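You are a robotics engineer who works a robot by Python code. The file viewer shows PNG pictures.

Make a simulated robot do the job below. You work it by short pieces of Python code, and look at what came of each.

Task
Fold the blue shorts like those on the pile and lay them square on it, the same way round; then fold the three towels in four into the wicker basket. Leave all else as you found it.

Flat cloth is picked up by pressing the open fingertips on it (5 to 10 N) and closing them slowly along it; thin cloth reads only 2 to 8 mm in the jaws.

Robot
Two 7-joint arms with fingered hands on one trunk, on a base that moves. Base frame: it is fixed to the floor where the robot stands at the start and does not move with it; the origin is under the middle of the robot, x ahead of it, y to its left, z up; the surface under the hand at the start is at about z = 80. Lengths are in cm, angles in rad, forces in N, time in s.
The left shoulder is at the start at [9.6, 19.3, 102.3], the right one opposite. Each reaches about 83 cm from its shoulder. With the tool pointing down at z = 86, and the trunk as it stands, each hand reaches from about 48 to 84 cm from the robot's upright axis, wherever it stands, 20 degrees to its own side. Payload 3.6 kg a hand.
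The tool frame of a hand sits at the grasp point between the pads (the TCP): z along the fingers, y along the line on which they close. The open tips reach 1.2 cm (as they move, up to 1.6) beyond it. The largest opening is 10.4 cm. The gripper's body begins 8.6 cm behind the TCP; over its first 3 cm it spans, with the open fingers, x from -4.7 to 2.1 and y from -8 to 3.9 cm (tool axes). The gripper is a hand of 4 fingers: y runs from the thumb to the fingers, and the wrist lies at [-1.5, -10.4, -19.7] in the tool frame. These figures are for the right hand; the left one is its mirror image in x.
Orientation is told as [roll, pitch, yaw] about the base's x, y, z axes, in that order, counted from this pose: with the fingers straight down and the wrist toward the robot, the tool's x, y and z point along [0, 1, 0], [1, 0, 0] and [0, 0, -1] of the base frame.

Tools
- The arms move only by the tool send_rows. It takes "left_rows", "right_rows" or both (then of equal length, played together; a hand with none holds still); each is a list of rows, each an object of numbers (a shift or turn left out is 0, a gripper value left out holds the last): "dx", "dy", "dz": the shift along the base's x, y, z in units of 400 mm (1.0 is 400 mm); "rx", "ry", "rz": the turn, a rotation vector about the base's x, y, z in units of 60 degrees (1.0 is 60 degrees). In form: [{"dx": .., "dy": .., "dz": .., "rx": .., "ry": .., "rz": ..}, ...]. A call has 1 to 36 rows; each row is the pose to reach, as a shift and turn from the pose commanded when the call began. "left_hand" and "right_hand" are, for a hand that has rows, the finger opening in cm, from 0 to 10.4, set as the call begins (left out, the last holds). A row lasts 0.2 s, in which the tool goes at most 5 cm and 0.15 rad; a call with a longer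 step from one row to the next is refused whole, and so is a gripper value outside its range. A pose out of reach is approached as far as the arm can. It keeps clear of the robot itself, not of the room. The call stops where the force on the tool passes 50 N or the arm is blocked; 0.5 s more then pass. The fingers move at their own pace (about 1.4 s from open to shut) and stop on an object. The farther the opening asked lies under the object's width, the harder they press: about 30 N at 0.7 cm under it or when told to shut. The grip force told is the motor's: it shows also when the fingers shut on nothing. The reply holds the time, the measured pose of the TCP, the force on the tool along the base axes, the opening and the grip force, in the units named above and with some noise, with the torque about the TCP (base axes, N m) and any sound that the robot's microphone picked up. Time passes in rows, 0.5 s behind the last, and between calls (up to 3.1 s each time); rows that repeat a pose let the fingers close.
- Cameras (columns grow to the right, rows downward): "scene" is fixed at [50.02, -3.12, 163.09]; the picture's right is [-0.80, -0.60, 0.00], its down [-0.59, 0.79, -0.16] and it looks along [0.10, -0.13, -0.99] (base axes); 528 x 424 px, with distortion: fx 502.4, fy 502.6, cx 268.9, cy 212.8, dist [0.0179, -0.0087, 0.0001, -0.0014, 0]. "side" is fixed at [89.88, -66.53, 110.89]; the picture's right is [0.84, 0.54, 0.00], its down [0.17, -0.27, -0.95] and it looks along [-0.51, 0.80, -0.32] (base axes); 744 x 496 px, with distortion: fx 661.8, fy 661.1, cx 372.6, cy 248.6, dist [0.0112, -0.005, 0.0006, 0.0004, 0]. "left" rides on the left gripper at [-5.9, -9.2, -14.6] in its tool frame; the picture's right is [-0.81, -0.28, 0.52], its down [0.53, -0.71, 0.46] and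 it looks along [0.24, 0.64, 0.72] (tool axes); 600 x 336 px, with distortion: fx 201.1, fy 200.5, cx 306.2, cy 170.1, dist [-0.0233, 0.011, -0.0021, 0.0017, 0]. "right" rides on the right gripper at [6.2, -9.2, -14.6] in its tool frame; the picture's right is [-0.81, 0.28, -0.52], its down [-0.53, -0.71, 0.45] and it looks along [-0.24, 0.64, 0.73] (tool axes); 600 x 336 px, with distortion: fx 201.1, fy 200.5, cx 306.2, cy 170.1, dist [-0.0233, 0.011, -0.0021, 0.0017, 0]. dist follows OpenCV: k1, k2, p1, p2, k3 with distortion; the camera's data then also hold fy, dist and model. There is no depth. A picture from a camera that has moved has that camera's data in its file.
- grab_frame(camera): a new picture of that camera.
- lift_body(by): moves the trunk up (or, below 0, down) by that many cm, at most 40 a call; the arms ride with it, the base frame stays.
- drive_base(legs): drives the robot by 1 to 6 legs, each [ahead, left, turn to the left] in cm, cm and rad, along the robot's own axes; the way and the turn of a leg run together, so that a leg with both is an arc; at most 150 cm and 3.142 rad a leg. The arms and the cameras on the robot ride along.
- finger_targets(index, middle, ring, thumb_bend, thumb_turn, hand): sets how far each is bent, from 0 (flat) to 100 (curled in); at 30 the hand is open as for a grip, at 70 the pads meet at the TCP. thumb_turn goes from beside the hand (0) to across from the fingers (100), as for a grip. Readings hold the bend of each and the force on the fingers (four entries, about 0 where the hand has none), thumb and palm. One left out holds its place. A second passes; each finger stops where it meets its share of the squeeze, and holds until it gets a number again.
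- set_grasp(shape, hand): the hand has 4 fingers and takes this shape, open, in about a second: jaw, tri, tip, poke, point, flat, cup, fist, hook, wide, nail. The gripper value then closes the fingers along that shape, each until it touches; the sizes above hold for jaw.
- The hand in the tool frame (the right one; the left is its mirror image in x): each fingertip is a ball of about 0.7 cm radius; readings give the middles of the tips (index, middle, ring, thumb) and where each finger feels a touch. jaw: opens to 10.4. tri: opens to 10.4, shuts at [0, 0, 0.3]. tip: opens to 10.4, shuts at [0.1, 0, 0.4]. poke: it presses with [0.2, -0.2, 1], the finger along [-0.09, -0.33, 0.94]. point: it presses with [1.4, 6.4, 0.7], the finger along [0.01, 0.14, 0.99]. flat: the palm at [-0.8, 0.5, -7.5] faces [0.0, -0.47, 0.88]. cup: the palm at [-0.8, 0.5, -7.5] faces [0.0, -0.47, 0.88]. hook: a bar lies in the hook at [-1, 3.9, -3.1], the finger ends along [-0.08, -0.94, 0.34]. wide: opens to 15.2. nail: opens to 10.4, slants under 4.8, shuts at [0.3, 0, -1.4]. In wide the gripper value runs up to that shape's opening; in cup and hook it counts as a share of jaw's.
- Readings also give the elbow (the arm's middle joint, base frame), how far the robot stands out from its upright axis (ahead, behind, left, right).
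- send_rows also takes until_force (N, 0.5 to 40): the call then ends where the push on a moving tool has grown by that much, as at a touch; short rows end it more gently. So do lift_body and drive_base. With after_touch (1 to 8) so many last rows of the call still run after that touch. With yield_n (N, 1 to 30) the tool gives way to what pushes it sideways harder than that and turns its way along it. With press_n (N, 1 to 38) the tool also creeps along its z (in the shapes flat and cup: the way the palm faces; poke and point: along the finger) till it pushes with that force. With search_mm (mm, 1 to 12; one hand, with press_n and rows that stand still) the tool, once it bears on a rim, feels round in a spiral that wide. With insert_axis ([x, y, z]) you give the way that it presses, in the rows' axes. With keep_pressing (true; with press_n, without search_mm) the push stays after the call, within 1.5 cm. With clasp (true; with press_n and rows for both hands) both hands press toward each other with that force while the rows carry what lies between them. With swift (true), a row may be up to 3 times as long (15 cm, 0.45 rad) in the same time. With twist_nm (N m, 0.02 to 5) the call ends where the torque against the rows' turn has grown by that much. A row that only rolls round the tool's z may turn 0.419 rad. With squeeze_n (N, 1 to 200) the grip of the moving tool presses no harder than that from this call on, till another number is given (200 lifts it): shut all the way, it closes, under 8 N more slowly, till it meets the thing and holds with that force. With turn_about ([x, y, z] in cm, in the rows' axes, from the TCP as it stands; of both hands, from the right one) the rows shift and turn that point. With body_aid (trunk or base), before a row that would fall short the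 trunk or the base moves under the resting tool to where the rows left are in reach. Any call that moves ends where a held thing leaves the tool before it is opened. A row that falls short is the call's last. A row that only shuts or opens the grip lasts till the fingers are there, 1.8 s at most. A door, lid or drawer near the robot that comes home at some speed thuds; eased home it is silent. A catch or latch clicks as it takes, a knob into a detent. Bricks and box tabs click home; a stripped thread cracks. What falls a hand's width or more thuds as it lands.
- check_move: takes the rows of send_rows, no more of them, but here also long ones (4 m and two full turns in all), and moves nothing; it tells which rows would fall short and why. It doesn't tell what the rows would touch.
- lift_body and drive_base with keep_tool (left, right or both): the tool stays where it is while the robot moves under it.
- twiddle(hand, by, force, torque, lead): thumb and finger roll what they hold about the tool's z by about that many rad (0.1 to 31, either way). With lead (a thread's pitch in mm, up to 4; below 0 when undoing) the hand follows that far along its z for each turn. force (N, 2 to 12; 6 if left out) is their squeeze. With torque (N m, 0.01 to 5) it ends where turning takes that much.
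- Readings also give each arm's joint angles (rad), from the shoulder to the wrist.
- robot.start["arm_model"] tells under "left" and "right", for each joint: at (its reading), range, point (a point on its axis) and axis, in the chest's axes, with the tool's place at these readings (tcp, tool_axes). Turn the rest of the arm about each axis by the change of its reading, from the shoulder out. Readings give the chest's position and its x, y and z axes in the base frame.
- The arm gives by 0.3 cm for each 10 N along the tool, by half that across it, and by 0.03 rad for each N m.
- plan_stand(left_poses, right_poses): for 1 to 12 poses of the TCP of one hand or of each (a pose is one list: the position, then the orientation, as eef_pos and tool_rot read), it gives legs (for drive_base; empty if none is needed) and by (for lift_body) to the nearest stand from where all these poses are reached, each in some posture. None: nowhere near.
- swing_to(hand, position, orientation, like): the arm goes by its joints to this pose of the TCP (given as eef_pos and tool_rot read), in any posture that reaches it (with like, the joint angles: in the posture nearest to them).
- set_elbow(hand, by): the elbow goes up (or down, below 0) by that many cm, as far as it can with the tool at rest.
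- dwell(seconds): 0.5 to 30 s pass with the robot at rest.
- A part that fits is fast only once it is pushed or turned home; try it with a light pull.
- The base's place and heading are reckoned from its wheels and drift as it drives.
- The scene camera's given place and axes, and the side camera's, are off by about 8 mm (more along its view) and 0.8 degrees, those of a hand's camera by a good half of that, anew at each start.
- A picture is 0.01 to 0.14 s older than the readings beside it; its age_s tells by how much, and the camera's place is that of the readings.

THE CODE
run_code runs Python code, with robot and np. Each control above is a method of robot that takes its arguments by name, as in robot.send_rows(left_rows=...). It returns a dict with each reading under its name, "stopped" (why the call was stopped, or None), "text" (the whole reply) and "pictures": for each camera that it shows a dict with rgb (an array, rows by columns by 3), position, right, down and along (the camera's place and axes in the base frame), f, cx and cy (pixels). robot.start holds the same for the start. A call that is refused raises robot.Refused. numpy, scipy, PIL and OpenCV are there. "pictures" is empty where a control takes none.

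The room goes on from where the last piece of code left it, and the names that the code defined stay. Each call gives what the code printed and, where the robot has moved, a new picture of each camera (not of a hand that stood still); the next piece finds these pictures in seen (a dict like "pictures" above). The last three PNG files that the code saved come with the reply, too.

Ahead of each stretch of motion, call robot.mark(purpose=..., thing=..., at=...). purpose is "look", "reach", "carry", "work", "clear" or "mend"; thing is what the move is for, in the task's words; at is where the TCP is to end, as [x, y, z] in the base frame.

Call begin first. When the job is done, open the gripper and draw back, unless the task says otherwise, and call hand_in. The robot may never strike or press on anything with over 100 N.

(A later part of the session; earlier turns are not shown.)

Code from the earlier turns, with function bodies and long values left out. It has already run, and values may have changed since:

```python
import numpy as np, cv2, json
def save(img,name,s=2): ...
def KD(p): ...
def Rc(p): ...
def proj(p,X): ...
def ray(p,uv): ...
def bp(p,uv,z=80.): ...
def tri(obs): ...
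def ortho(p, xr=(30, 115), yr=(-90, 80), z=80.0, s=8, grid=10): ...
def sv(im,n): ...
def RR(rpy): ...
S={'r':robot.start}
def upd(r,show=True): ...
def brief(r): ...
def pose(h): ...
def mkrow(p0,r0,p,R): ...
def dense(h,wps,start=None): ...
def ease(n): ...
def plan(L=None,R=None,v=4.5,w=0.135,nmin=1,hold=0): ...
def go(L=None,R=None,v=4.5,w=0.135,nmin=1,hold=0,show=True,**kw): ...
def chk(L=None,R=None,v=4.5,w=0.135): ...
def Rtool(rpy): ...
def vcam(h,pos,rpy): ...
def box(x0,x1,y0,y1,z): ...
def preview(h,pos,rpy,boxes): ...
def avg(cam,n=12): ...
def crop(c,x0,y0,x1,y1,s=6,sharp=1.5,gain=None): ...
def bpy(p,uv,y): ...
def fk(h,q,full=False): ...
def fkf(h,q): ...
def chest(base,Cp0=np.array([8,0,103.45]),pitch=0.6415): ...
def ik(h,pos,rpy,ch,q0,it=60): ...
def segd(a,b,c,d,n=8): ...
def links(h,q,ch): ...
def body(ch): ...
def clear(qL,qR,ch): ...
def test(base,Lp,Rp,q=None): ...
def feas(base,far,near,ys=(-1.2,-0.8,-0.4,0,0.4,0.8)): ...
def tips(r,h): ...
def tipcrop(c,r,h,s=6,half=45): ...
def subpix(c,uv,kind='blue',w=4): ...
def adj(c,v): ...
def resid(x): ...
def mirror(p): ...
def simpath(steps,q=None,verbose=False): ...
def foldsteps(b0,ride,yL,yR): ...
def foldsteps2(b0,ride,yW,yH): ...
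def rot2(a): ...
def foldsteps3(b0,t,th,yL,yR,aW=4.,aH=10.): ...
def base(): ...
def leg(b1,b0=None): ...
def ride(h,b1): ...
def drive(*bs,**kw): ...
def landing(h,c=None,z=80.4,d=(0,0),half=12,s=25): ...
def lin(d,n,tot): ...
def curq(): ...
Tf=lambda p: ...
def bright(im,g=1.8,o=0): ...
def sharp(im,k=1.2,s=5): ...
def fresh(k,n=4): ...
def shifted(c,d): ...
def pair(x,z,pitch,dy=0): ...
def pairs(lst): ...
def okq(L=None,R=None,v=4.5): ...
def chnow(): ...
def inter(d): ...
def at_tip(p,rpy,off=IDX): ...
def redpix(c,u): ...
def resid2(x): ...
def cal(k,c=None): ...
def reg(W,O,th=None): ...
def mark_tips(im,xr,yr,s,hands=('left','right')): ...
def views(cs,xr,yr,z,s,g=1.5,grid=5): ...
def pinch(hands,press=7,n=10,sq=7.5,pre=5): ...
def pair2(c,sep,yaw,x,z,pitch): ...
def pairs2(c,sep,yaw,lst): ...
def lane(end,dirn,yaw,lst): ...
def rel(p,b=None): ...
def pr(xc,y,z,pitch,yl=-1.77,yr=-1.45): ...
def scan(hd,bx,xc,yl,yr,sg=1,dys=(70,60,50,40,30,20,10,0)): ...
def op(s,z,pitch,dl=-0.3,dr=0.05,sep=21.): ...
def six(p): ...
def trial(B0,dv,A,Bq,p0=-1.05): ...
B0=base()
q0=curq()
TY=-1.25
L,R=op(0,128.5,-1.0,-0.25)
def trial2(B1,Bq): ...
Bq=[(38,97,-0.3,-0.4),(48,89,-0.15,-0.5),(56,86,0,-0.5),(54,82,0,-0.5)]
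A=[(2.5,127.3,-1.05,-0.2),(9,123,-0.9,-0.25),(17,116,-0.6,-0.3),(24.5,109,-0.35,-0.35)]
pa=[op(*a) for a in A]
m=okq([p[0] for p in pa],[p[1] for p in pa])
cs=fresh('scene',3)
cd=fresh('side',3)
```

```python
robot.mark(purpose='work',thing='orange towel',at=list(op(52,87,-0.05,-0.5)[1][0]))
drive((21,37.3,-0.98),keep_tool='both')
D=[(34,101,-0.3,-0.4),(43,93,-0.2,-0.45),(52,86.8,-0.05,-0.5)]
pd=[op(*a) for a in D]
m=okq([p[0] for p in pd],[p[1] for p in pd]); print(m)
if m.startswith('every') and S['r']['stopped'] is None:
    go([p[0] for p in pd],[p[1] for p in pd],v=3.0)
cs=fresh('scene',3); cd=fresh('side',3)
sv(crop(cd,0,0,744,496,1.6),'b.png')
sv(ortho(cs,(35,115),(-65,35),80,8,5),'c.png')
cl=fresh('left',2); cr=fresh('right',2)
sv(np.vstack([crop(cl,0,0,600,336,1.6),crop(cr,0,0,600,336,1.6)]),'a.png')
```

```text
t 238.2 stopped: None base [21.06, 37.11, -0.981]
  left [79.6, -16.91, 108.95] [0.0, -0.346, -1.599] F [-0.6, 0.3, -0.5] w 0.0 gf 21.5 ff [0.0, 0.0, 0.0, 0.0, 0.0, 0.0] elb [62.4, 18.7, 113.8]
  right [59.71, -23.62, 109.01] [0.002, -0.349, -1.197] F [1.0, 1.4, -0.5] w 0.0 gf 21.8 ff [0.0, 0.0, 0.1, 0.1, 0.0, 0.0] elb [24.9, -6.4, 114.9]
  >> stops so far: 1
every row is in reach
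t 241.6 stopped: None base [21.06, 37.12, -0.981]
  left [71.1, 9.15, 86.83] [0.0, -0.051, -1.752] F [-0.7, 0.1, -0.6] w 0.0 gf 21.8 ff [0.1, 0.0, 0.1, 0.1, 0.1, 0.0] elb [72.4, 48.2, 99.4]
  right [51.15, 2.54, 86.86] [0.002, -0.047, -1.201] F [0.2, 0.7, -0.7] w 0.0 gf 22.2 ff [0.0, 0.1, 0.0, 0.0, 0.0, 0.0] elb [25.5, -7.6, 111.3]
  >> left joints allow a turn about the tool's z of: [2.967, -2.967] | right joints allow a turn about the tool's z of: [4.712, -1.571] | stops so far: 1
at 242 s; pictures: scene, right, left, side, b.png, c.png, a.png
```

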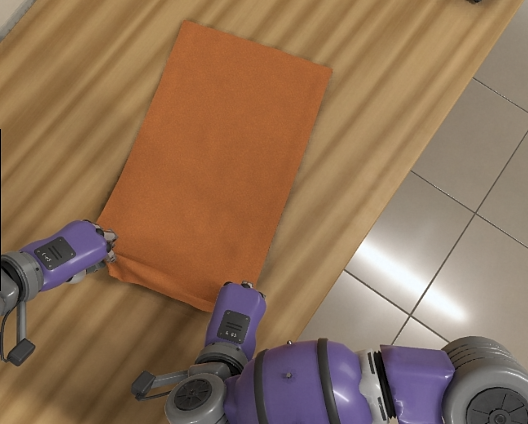

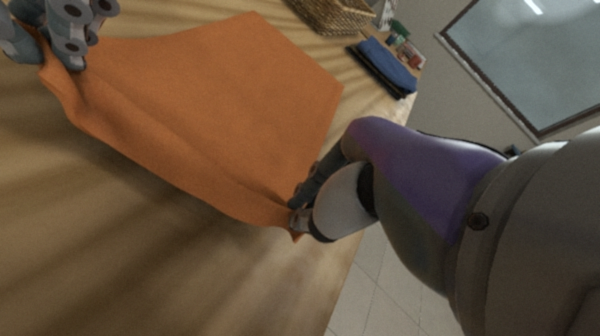

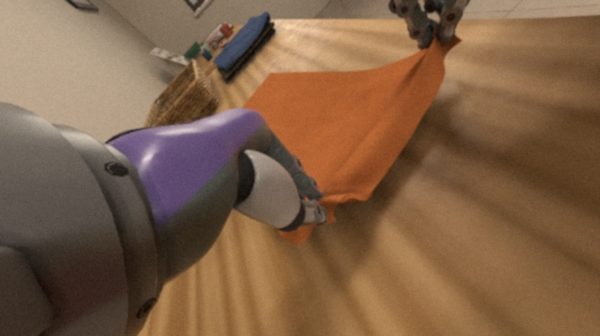

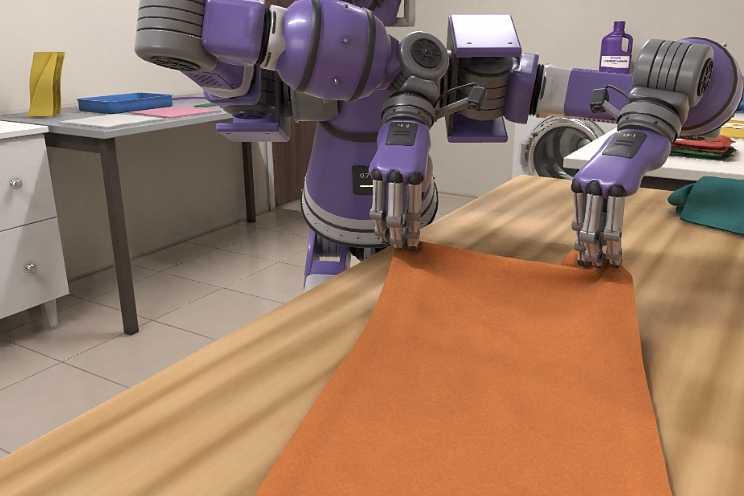

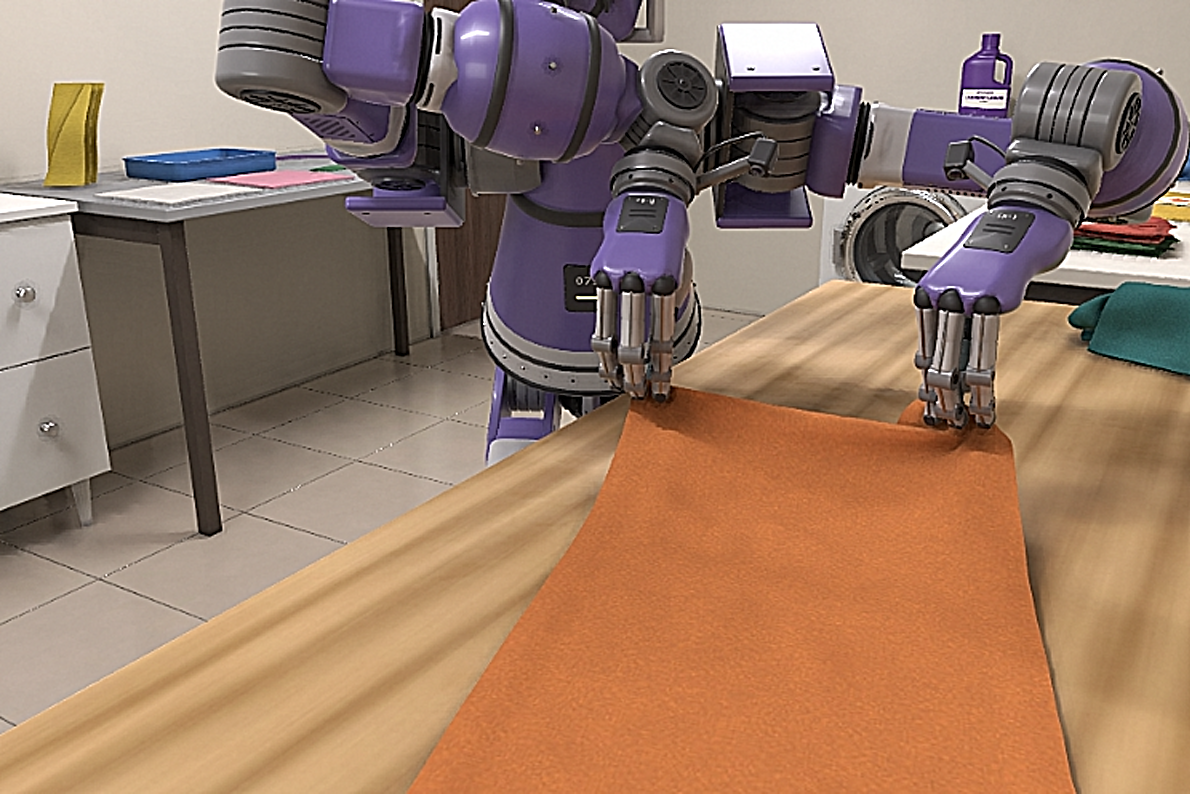

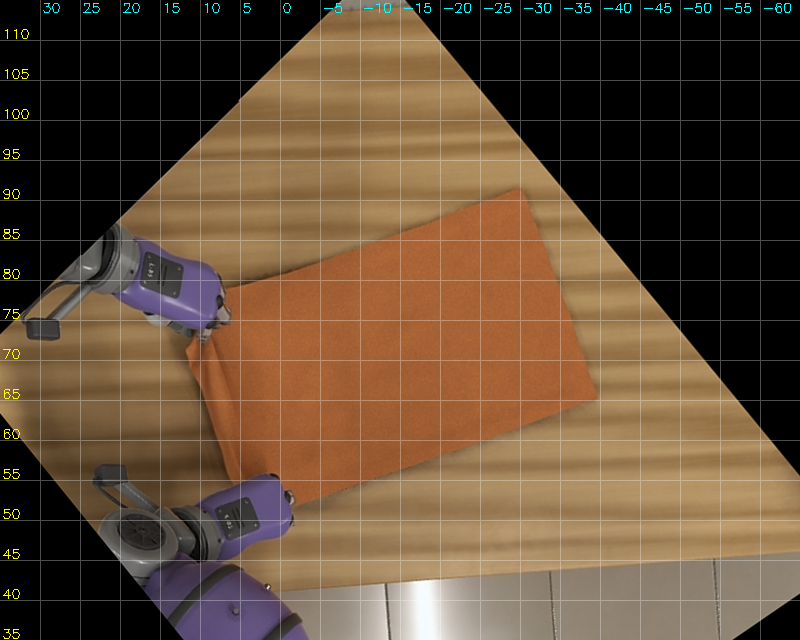

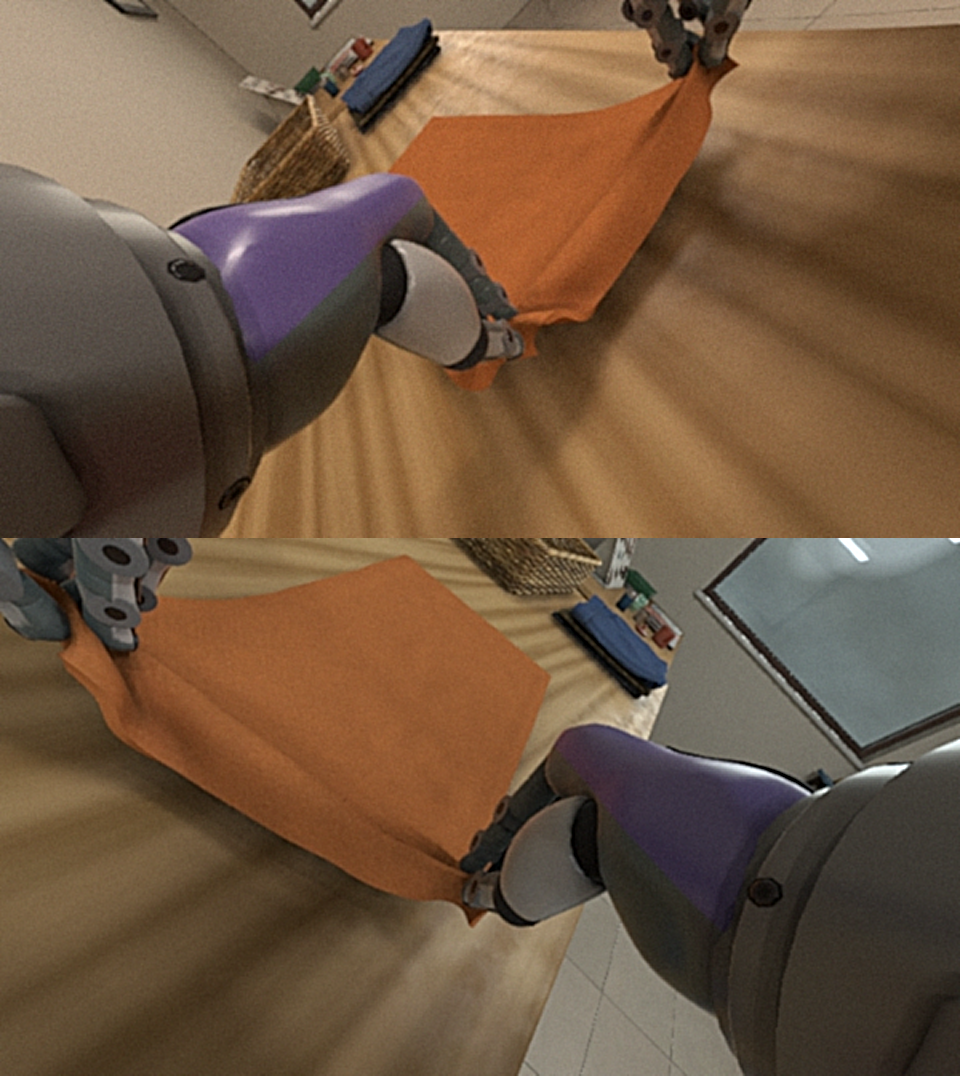

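```python
cs=fresh('scene',6); cd=fresh('side',6); cl=fresh('left',6); cr=fresh('right',6)
sv(np.hstack([crop(cs,70,200,170,300,7),crop(cd,545,205,655,305,7)]),'a.png')
sv(np.hstack([crop(cl,260,160,390,260,7),crop(cr,0,0,130,100,7,gain=(0,1.5))]),'b.png')
```

```text
at 242 s; pictures: a.png, b.png
```

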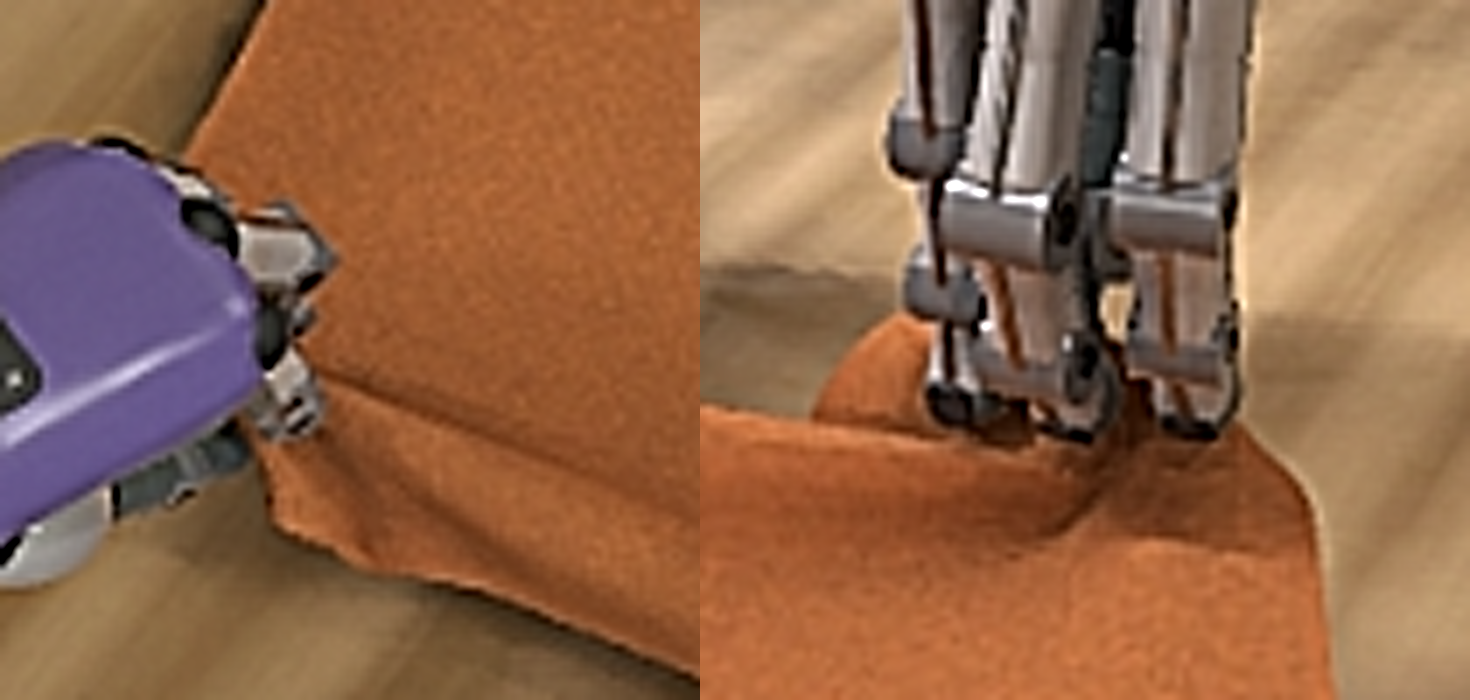

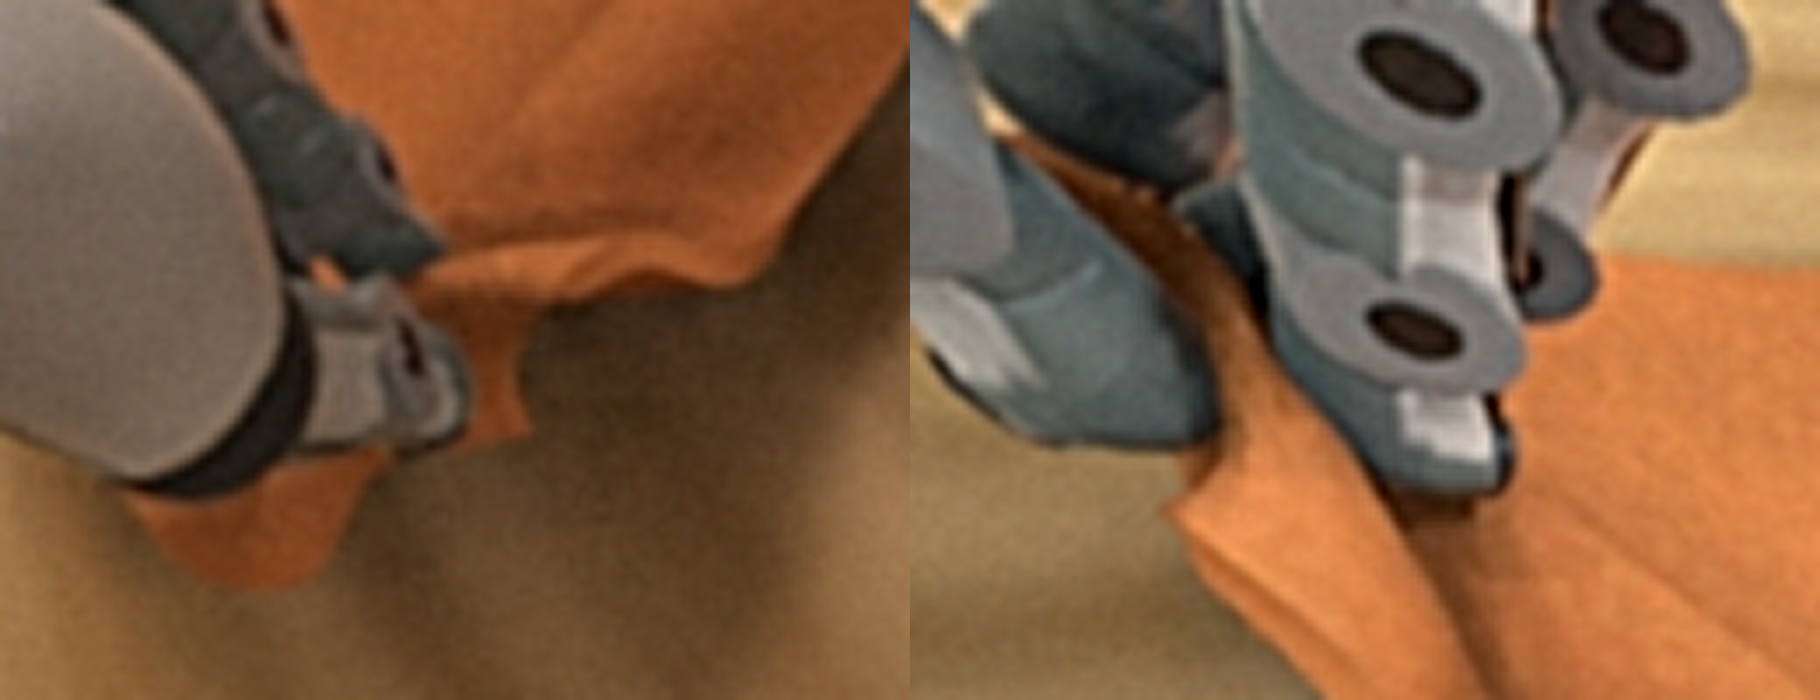

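```python
robot.mark(purpose='work',thing='orange towel',at=list(op(51,82.3,0.1,-0.5)[1][0]))
pl,prr=pose('left')[0],pose('right')[0]
dl=np.array([0.40,0.917]); drr=np.array([-0.36,0.93])
L=[([*(pl[:2]+dl*0.5),84.3],[0,0.15,-1.95]),([*(pl[:2]-dl*0.6),82.3],[0,0.1,-1.95])]
R=[([*(prr[:2]+drr*0.3),84.3],[0,0.1,-1.2]),([*(prr[:2]-drr*0.4),82.3],[0,0.05,-1.2])]
m=okq(L,R); print(m)
if m.startswith('every'):
    go(L,R,v=1.5)
    L=[([*(pl[:2]+dl*1.6),82.0],[0,0.0,-1.95])]; R=[([*(prr[:2]+drr*1.2),82.0],[0,0.0,-1.2])]
    go(L,R,nmin=4,left_hand=5,right_hand=4.5)
cs=fresh('scene',4); cd=fresh('side',4); cl=fresh('left',4); cr=fresh('right',4)
sv(np.hstack([crop(cs,70,200,290,340,4),crop(cd,380,200,660,340,4)[:,:]]),'a.png')
sv(np.vstack([crop(cl,150,0,520,280,3),crop(cr,0,0,370,280,3,gain=(0,1.3))]),'b.png')
```

```text
every row is in reach
t 243.5 stopped: None base [21.06, 37.12, -0.981]
  left [70.82, 8.64, 82.35] [0.0, 0.106, -1.948] F [-0.7, 0.5, 0.5] w 0.0 gf 21.7 ff [0.0, 0.0, 0.1, 0.0, 0.0, 0.0] elb [73.0, 44.1, 97.4]
  right [51.3, 2.18, 82.42] [-0.003, 0.047, -1.201] F [0.2, 1.2, 4.8] w 0.0 gf 21.9 ff [0.0, 0.0, 0.0, 0.0, 0.1, 0.0] elb [25.4, -8.5, 108.2]
  >> left joints allow a turn about the tool's z of: [2.618, -3.142] | right joints allow a turn about the tool's z of: [4.887, -1.396] | stops so far: 1
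t 244.8 stopped: None base [21.06, 37.12, -0.981]
  left [71.78, 10.59, 81.94] [0.0, -0.007, -1.948] F [-0.6, 0.1, 0.1] w 5.0 gf 0.0 ff [0.1, 0.1, 0.0, 0.0, 0.0, 0.1] elb [72.3, 48.2, 98.2]
  right [50.71, 3.68, 81.79] [0.004, 0.0, -1.201] F [-0.1, 0.5, -0.5] w 4.5 gf 0.0 ff [0.1, 0.0, 0.0, 0.0, 0.0, 0.0] elb [26.4, -7.9, 108.1]
  >> left joints allow a turn about the tool's z of: [2.793, -3.316] | right joints allow a turn about the tool's z of: [4.712, -1.571] | stops so far: 1
at 245 s; pictures: scene, right, left, side, a.png, b.png
```

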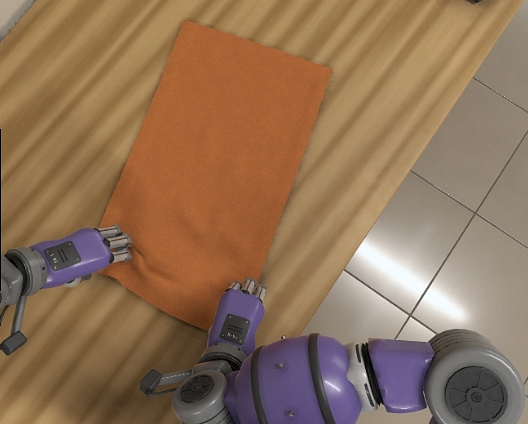

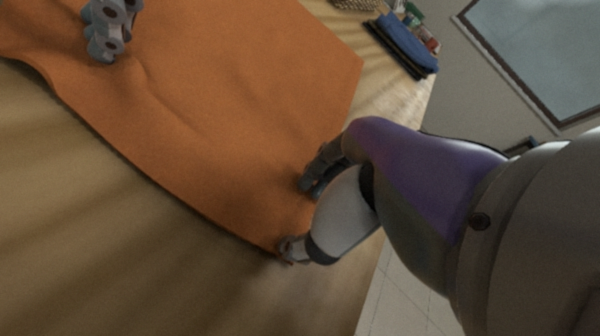

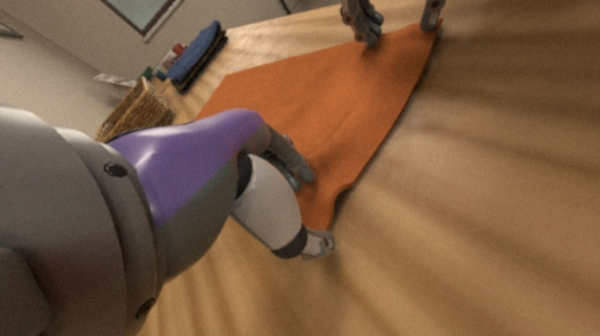

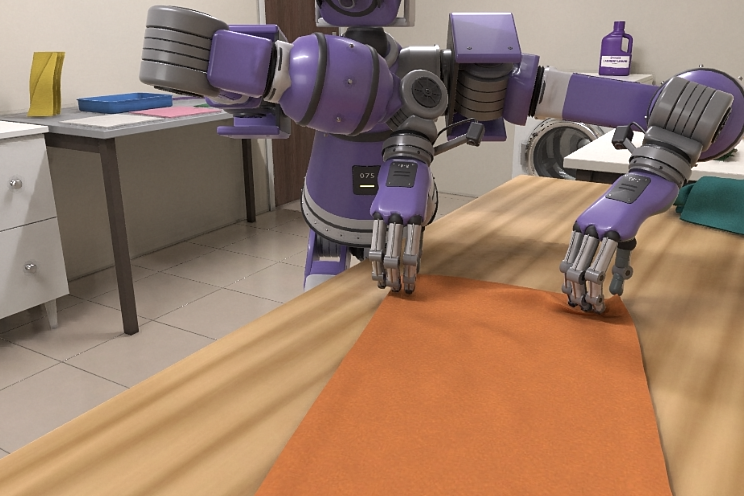

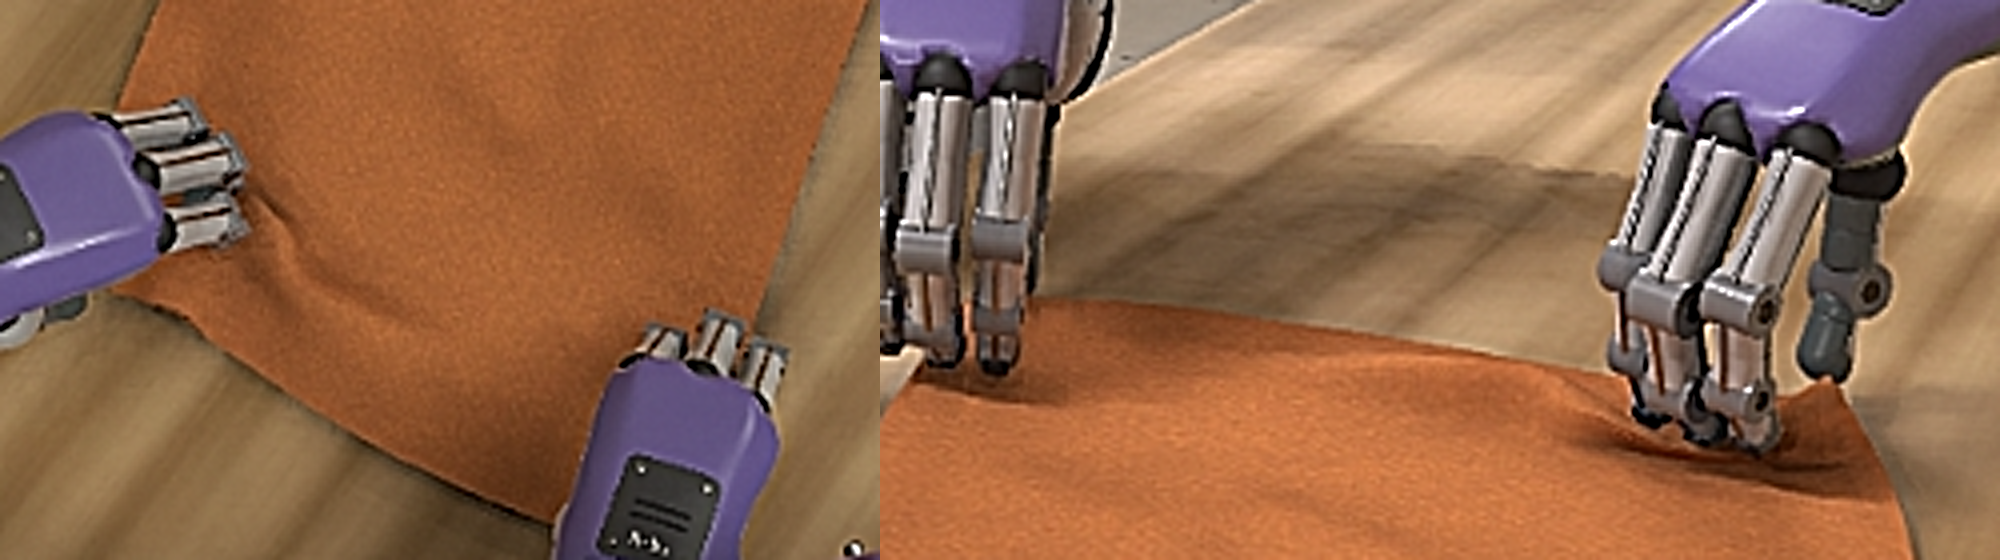

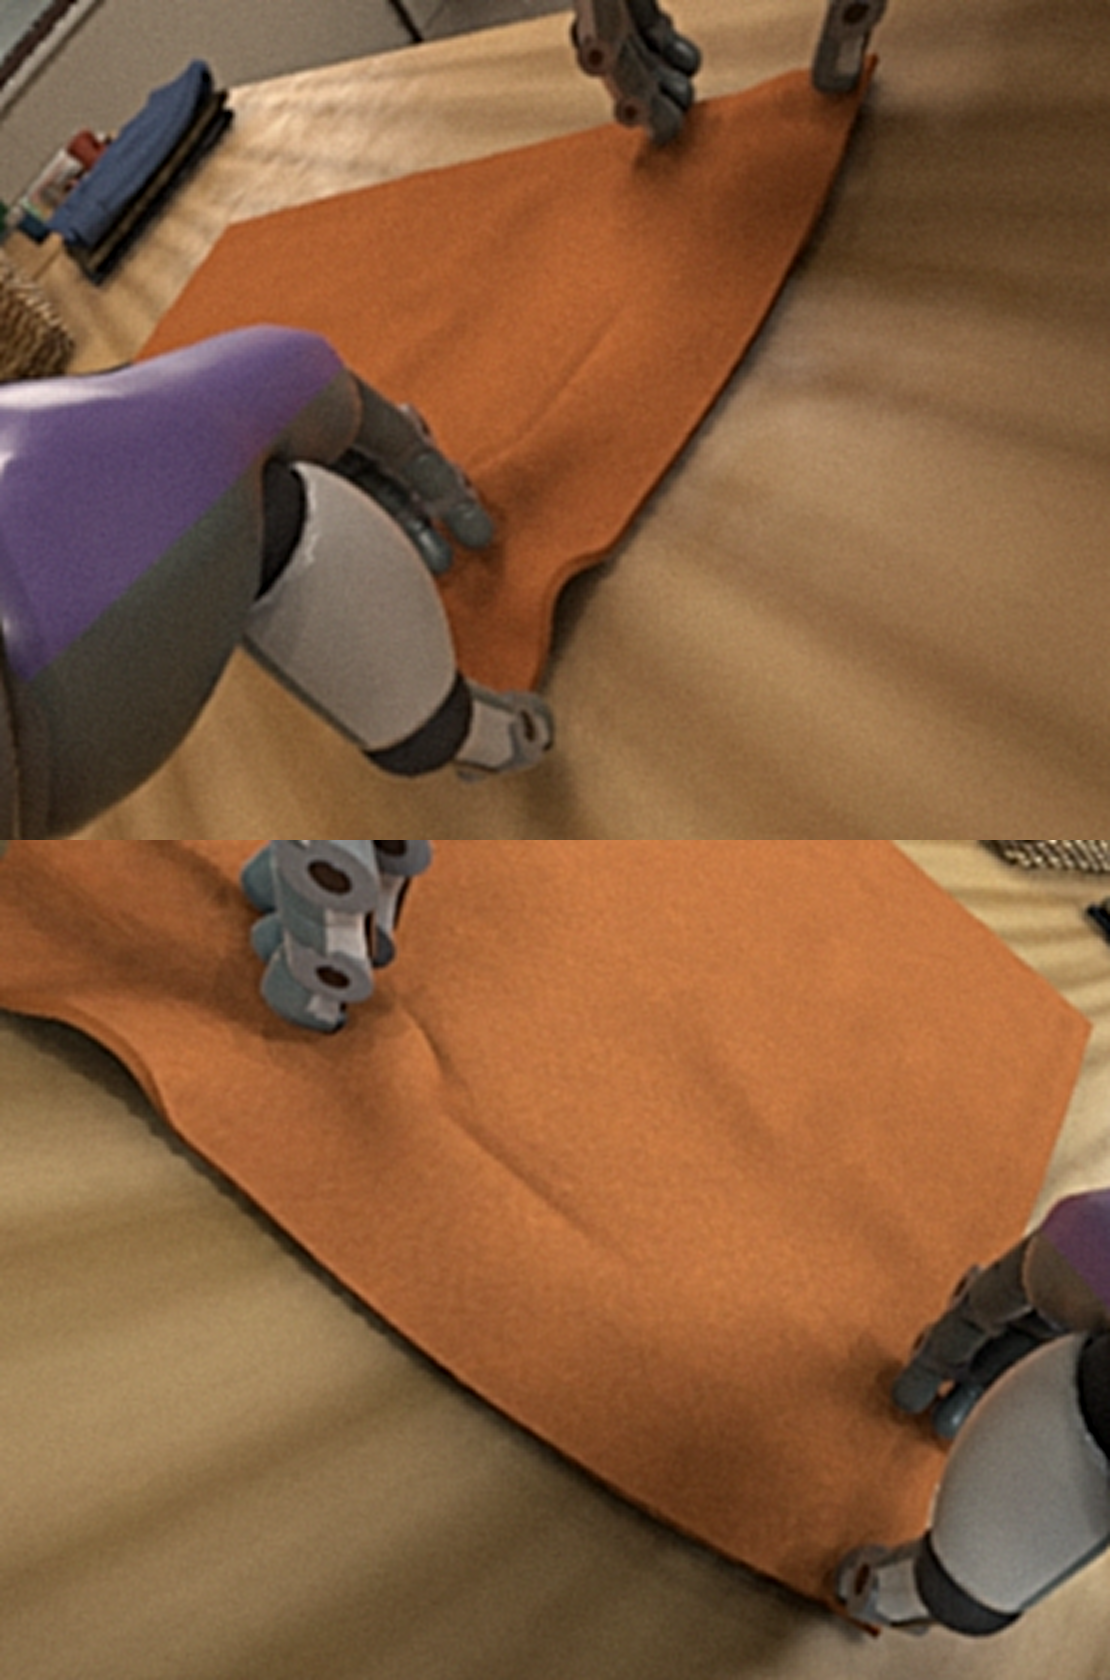

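```python
pl,prr=pose('left')[0],pose('right')[0]
robot.mark(purpose='work',thing='orange towel',at=[*(pl[:2]+dl*5),81.8])
L=[([*(pl[:2]+dl*1.0),81.65],[0,0,-1.95]),([*(pl[:2]+dl*5),81.7],[0,0,-1.95])]
R=[([*(prr[:2]+drr*0.5),82.5],[0,0,-1.2]),([*(prr[:2]+drr*1),86],[0,0,-1.2])]
go(L,R,v=1.5)
robot.mark(purpose='clear',thing='orange towel',at=rel([58,-19,96]))
hd=base()[2]; pl,prr=pose('left')[0],pose('right')[0]
L=[([pl[0],pl[1],88],[0,0,-1.85]),(rel([58,19,96]),[0,0,hd])]
R=[([prr[0]-1,prr[1]-2,91],[0,0,-1.15]),(rel([58,-19,96]),[0,0,hd])]
m=okq(L,R); print(m)
if m.startswith('every'): go(L,R,left_hand=5.3,right_hand=5.3)
cs=fresh('scene',4); cd=fresh('side',4)
sv(views([cs,cd],(40,100),(-50,25),80.3,10,1.0),'a.png')
```

```text
t 246.5 stopped: None base [21.06, 37.12, -0.981]
  left [73.75, 15.21, 81.76] [0.003, 0.0, -1.95] F [-1.0, 0.0, 1.2] w 5.04 gf 0.0 ff [0.1, 0.0, 0.0, 0.0, 0.1, 0.0] elb [71.1, 52.2, 100.2]
  right [50.34, 4.6, 86.05] [-0.004, -0.002, -1.201] F [-0.1, 0.4, -0.4] w 4.5 gf 0.0 ff [0.0, 0.0, 0.0, 0.1, 0.0, 0.0] elb [26.2, -7.4, 110.5]
  >> left joints allow a turn about the tool's z of: [2.618, -3.142] | right joints allow a turn about the tool's z of: [4.712, -1.571] | stops so far: 1
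every row is in reach
t 249.4 stopped: None base [21.06, 37.12, -0.981]
  left [69.15, -0.51, 95.97] [-0.002, 0.002, -0.979] F [-0.3, 0.4, -0.3] w 5.22 gf 0.2 ff [0.1, 0.0, 0.0, 0.1, 0.0, 0.0] elb [72.9, 32.7, 101.4]
  right [37.54, -21.68, 95.99] [-0.002, 0.0, -0.977] F [-0.5, 1.0, -0.1] w 5.18 gf 0.1 ff [0.1, 0.0, 0.0, 0.1, 0.0, 0.0] elb [2.4, -11.2, 109.0]
  >> left joints allow a turn about the tool's z of: [2.094, -2.269] | right joints allow a turn about the tool's z of: [2.269, -0.524] | stops so far: 1
at 249 s; pictures: scene, right, left, side, a.png
```

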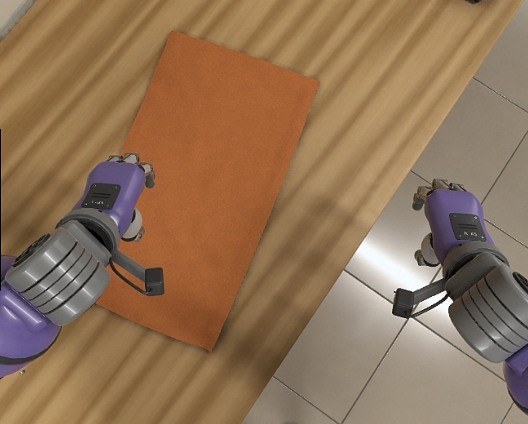

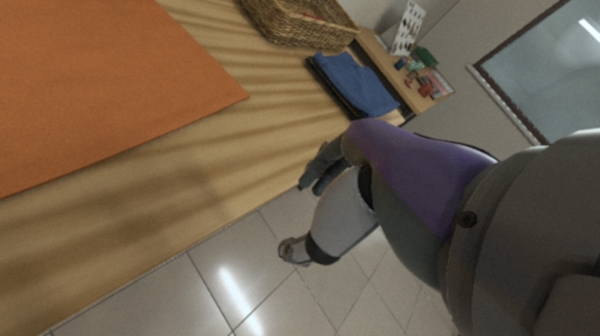

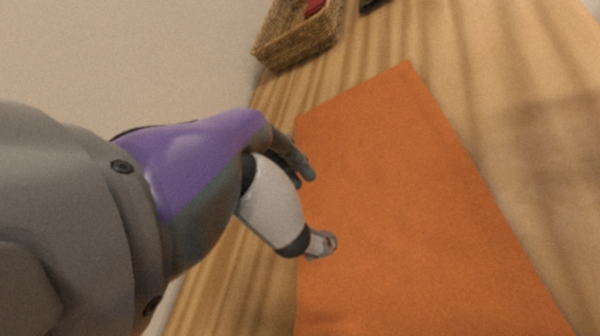

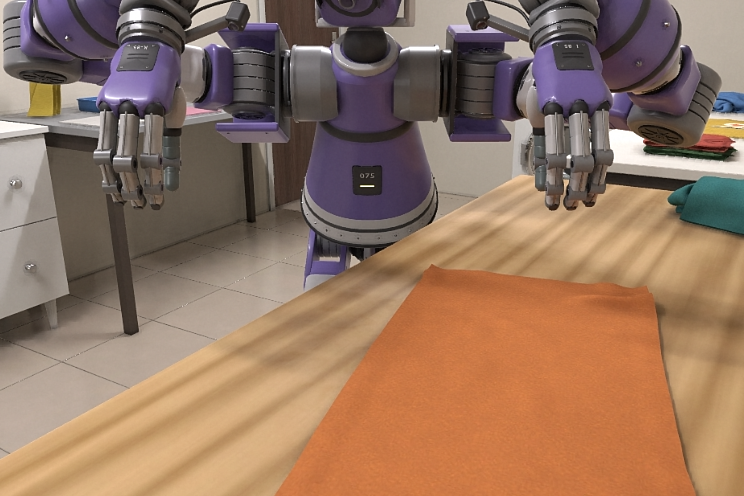

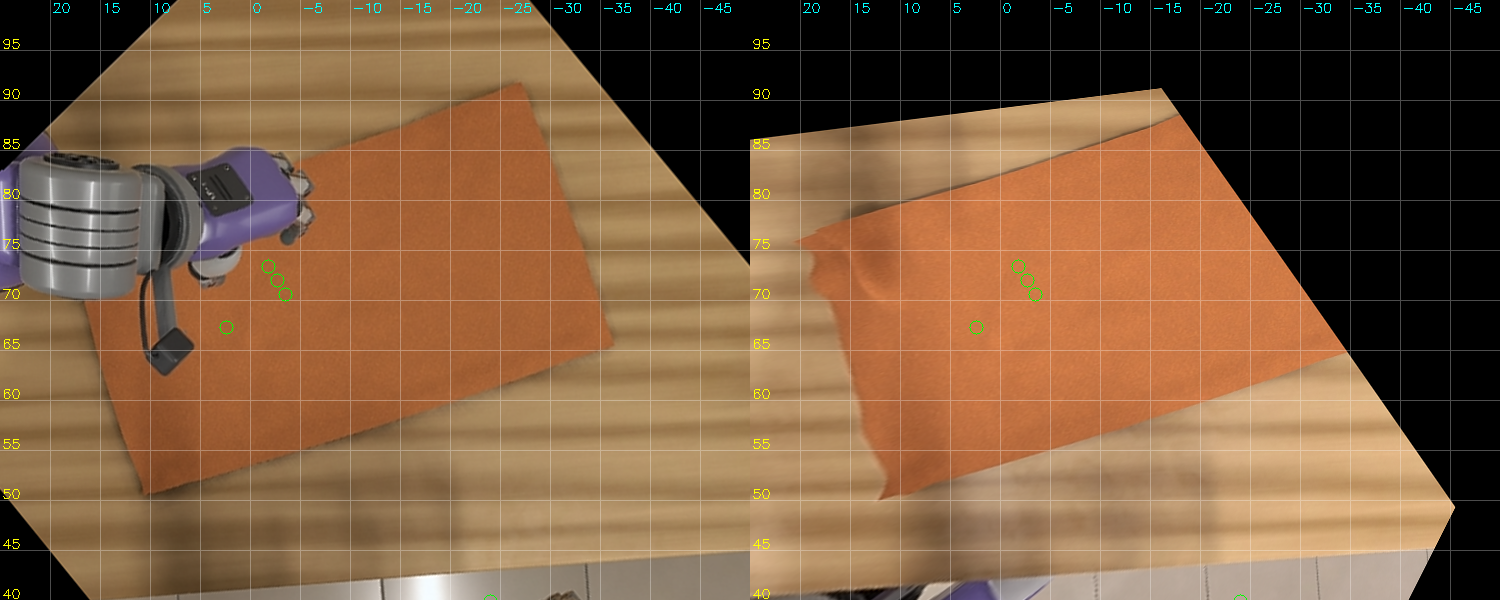

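```python
OC=np.array([71.05,-8.35]); OY=0.313
b=[*(OC-59.5*np.array([np.cos(OY),np.sin(OY)])),OY]
robot.mark(purpose='reach',thing='orange towel',at=ride('right',b))
drive(b)
cs=fresh('scene',4); cl=fresh('left',4); cr=fresh('right',4)
sv(views([cs],(40,100),(-50,30),80.3,10,1.0),'a.png')
sv(views([cl,cr],(40,100),(-50,30),80.3,10,1.2),'b.png')
```

```text
t 255.8 stopped: None base [13.85, -27.66, 0.343]
  left [62.33, 9.86, 95.93] [-0.002, 0.002, 0.339] F [-0.5, -0.6, -0.4] w 5.22 gf 0.0 ff [0.1, 0.0, 0.0, 0.0, 0.0, 0.1] elb [31.1, 21.7, 101.3]
  right [74.97, -25.94, 95.98] [-0.002, -0.002, 0.342] F [-0.3, -0.7, 0.6] w 5.18 gf 0.1 ff [0.1, 0.0, 0.0, 0.0, 0.0, 0.0] elb [56.1, -57.4, 109.0]
  >> stops so far: 1 | cut short: leg 1
at 256 s; pictures: scene, right, left, side, a.png, b.png
```

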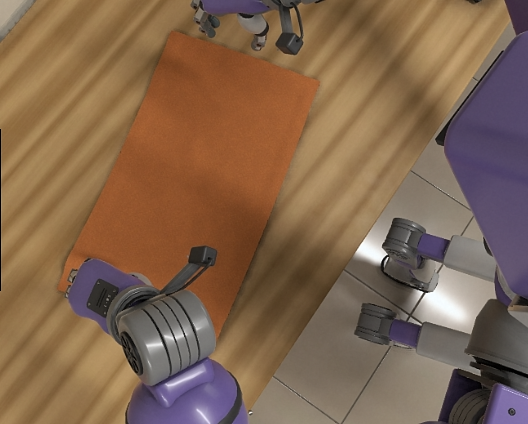

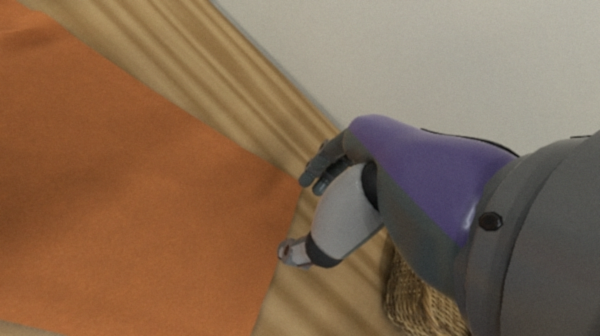

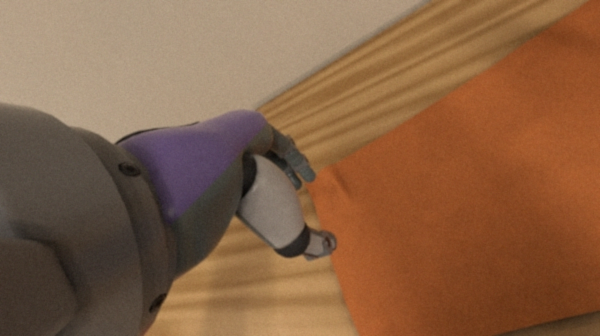

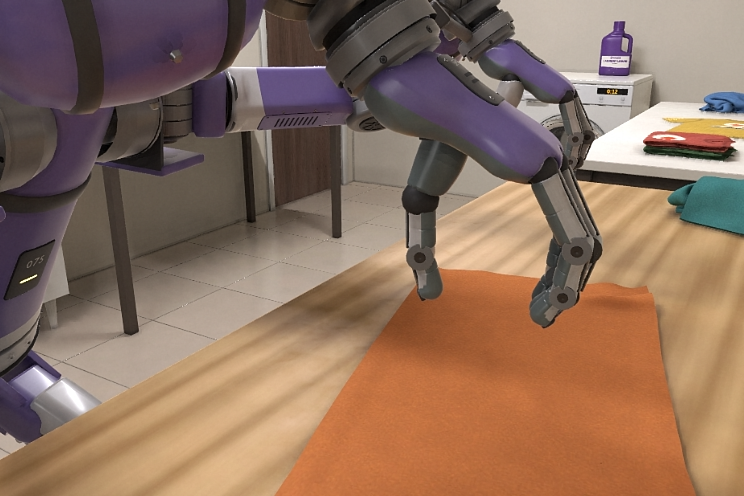

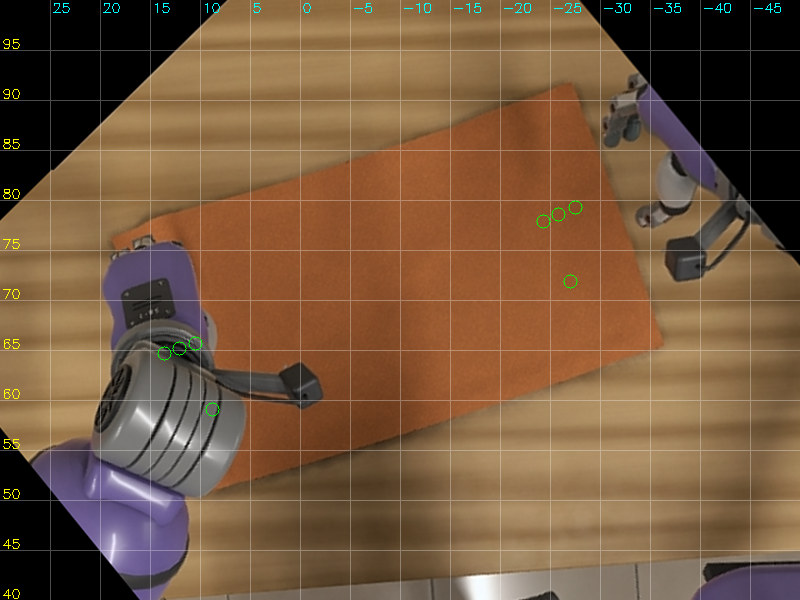

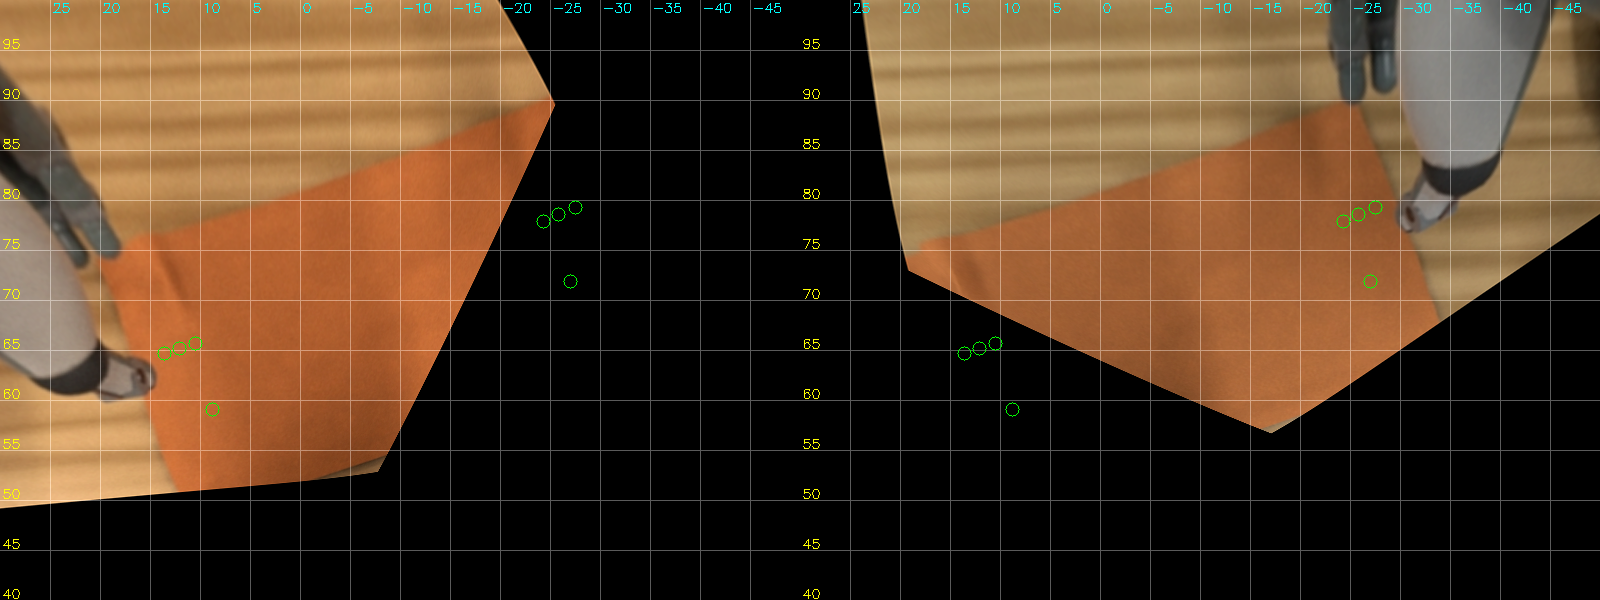

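```python
from scipy.spatial import cKDTree
from scipy.optimize import least_squares
def hsv(c): return cv2.cvtColor(cv2.GaussianBlur(c['rgb'],(0,0),0.7),cv2.COLOR_RGB2HSV_FULL).astype(float)
def cmask(c,kind):
    a=cv2.GaussianBlur(c['f32'],(0,0),0.7); R_,G_,B_=a[...,0],a[...,1],a[...,2]
    if kind=='orange': return (G_/(R_+1)<0.64)&(B_/(R_+1)<0.42)&(R_>50)
    if kind=='teal': return (R_/(G_+1)<0.7)&(G_>30)&(B_/(G_+1)<1.25)
def woodm(c):
    a=cv2.GaussianBlur(c['f32'],(0,0),0.7); R_,G_,B_=a[...,0],a[...,1],a[...,2]
    return (G_/(R_+1)>0.66)&(G_/(R_+1)<0.93)&(B_/(R_+1)<0.68)&(R_>45)
def edgepts(c,kind,z=80.3):
    m=cmask(c,kind).astype(np.uint8); m=cv2.morphologyEx(m,cv2.MORPH_OPEN,np.ones((3,3),np.uint8))
    cn=max(cv2.findContours(m,cv2.RETR_EXTERNAL,cv2.CHAIN_APPROX_NONE)[0],key=len)[:,0]
    w=cv2.blur(woodm(c).astype(np.float32),(9,9)); H,W=m.shape
    ok=(w[cn[:,1],cn[:,0]]>0.25)&(cn[:,0]>3)&(cn[:,1]>3)&(cn[:,0]<W-4)&(cn[:,1]<H-4)
    return bp(c,cn[ok].astype(float),z)[:,:2]
Es=edgepts(cs,'orange'); El=edgepts(cl,'orange'); Er=edgepts(cr,'orange')
def icp(A,B):
    T=cKDTree(A); m=A.mean(0)
    f=lambda p: T.query((B-m-p[:2])@rot2(p[2])+m)[0]
    r=least_squares(f,[0,0,0],loss='soft_l1',f_scale=0.3,diff_step=None,x_scale=[1,1,0.03]); return r.x,m,np.median(r.fun)
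for B in(El,Er,np.vstack([El,Er])): print(icp(Es,B))
def plotpts(sets,xr,yr,s=12):
    im=np.full((int((xr[1]-xr[0])*s),int((yr[1]-yr[0])*s),3),255,np.uint8)
    for x in range(int(xr[0]),int(xr[1]),5): cv2.line(im,(0,int((xr[1]-x)*s)),(im.shape[1],int((xr[1]-x)*s)),(220,220,220)); cv2.putText(im,str(x),(0,int((xr[1]-x)*s)),0,.4,(0,0,0))
    for y in range(int(yr[0]),int(yr[1]),5): cv2.line(im,(int((yr[1]-y)*s),0),(int((yr[1]-y)*s),im.shape[0]),(220,220,220)); cv2.putText(im,str(y),(int((yr[1]-y)*s),10),0,.4,(0,0,0))
    for P_,col in zip(sets,[(0,0,0),(255,0,0),(0,0,255),(0,160,0),(200,0,200)]):
        for p in P_: cv2.circle(im,(int((yr[1]-p[1])*s),int((xr[1]-p[0])*s)),1,col,-1)
    return im
p,m,_=icp(Es,np.vstack([El,Er])); Es2=(Es-m)@rot2(p[2]).T+m+p[:2]
sv(plotpts([Es2,El,Er],(40,100),(-45,30)),'a.png')
```

```text
(array([-3.39848506e+00,  6.48262017e+00,  3.89597789e-03]), array([ 72.02466124, -11.98027841]), np.float64(0.3281286117009743))
(array([-1.90673389,  1.37076753,  0.01739036]), array([ 72.02466124, -11.98027841]), np.float64(0.09233535781606265))
(array([-1.86160627,  1.67047302,  0.01933096]), array([ 72.02466124, -11.98027841]), np.float64(0.20899341724111764))
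at 256 s; pictures: a.png
```

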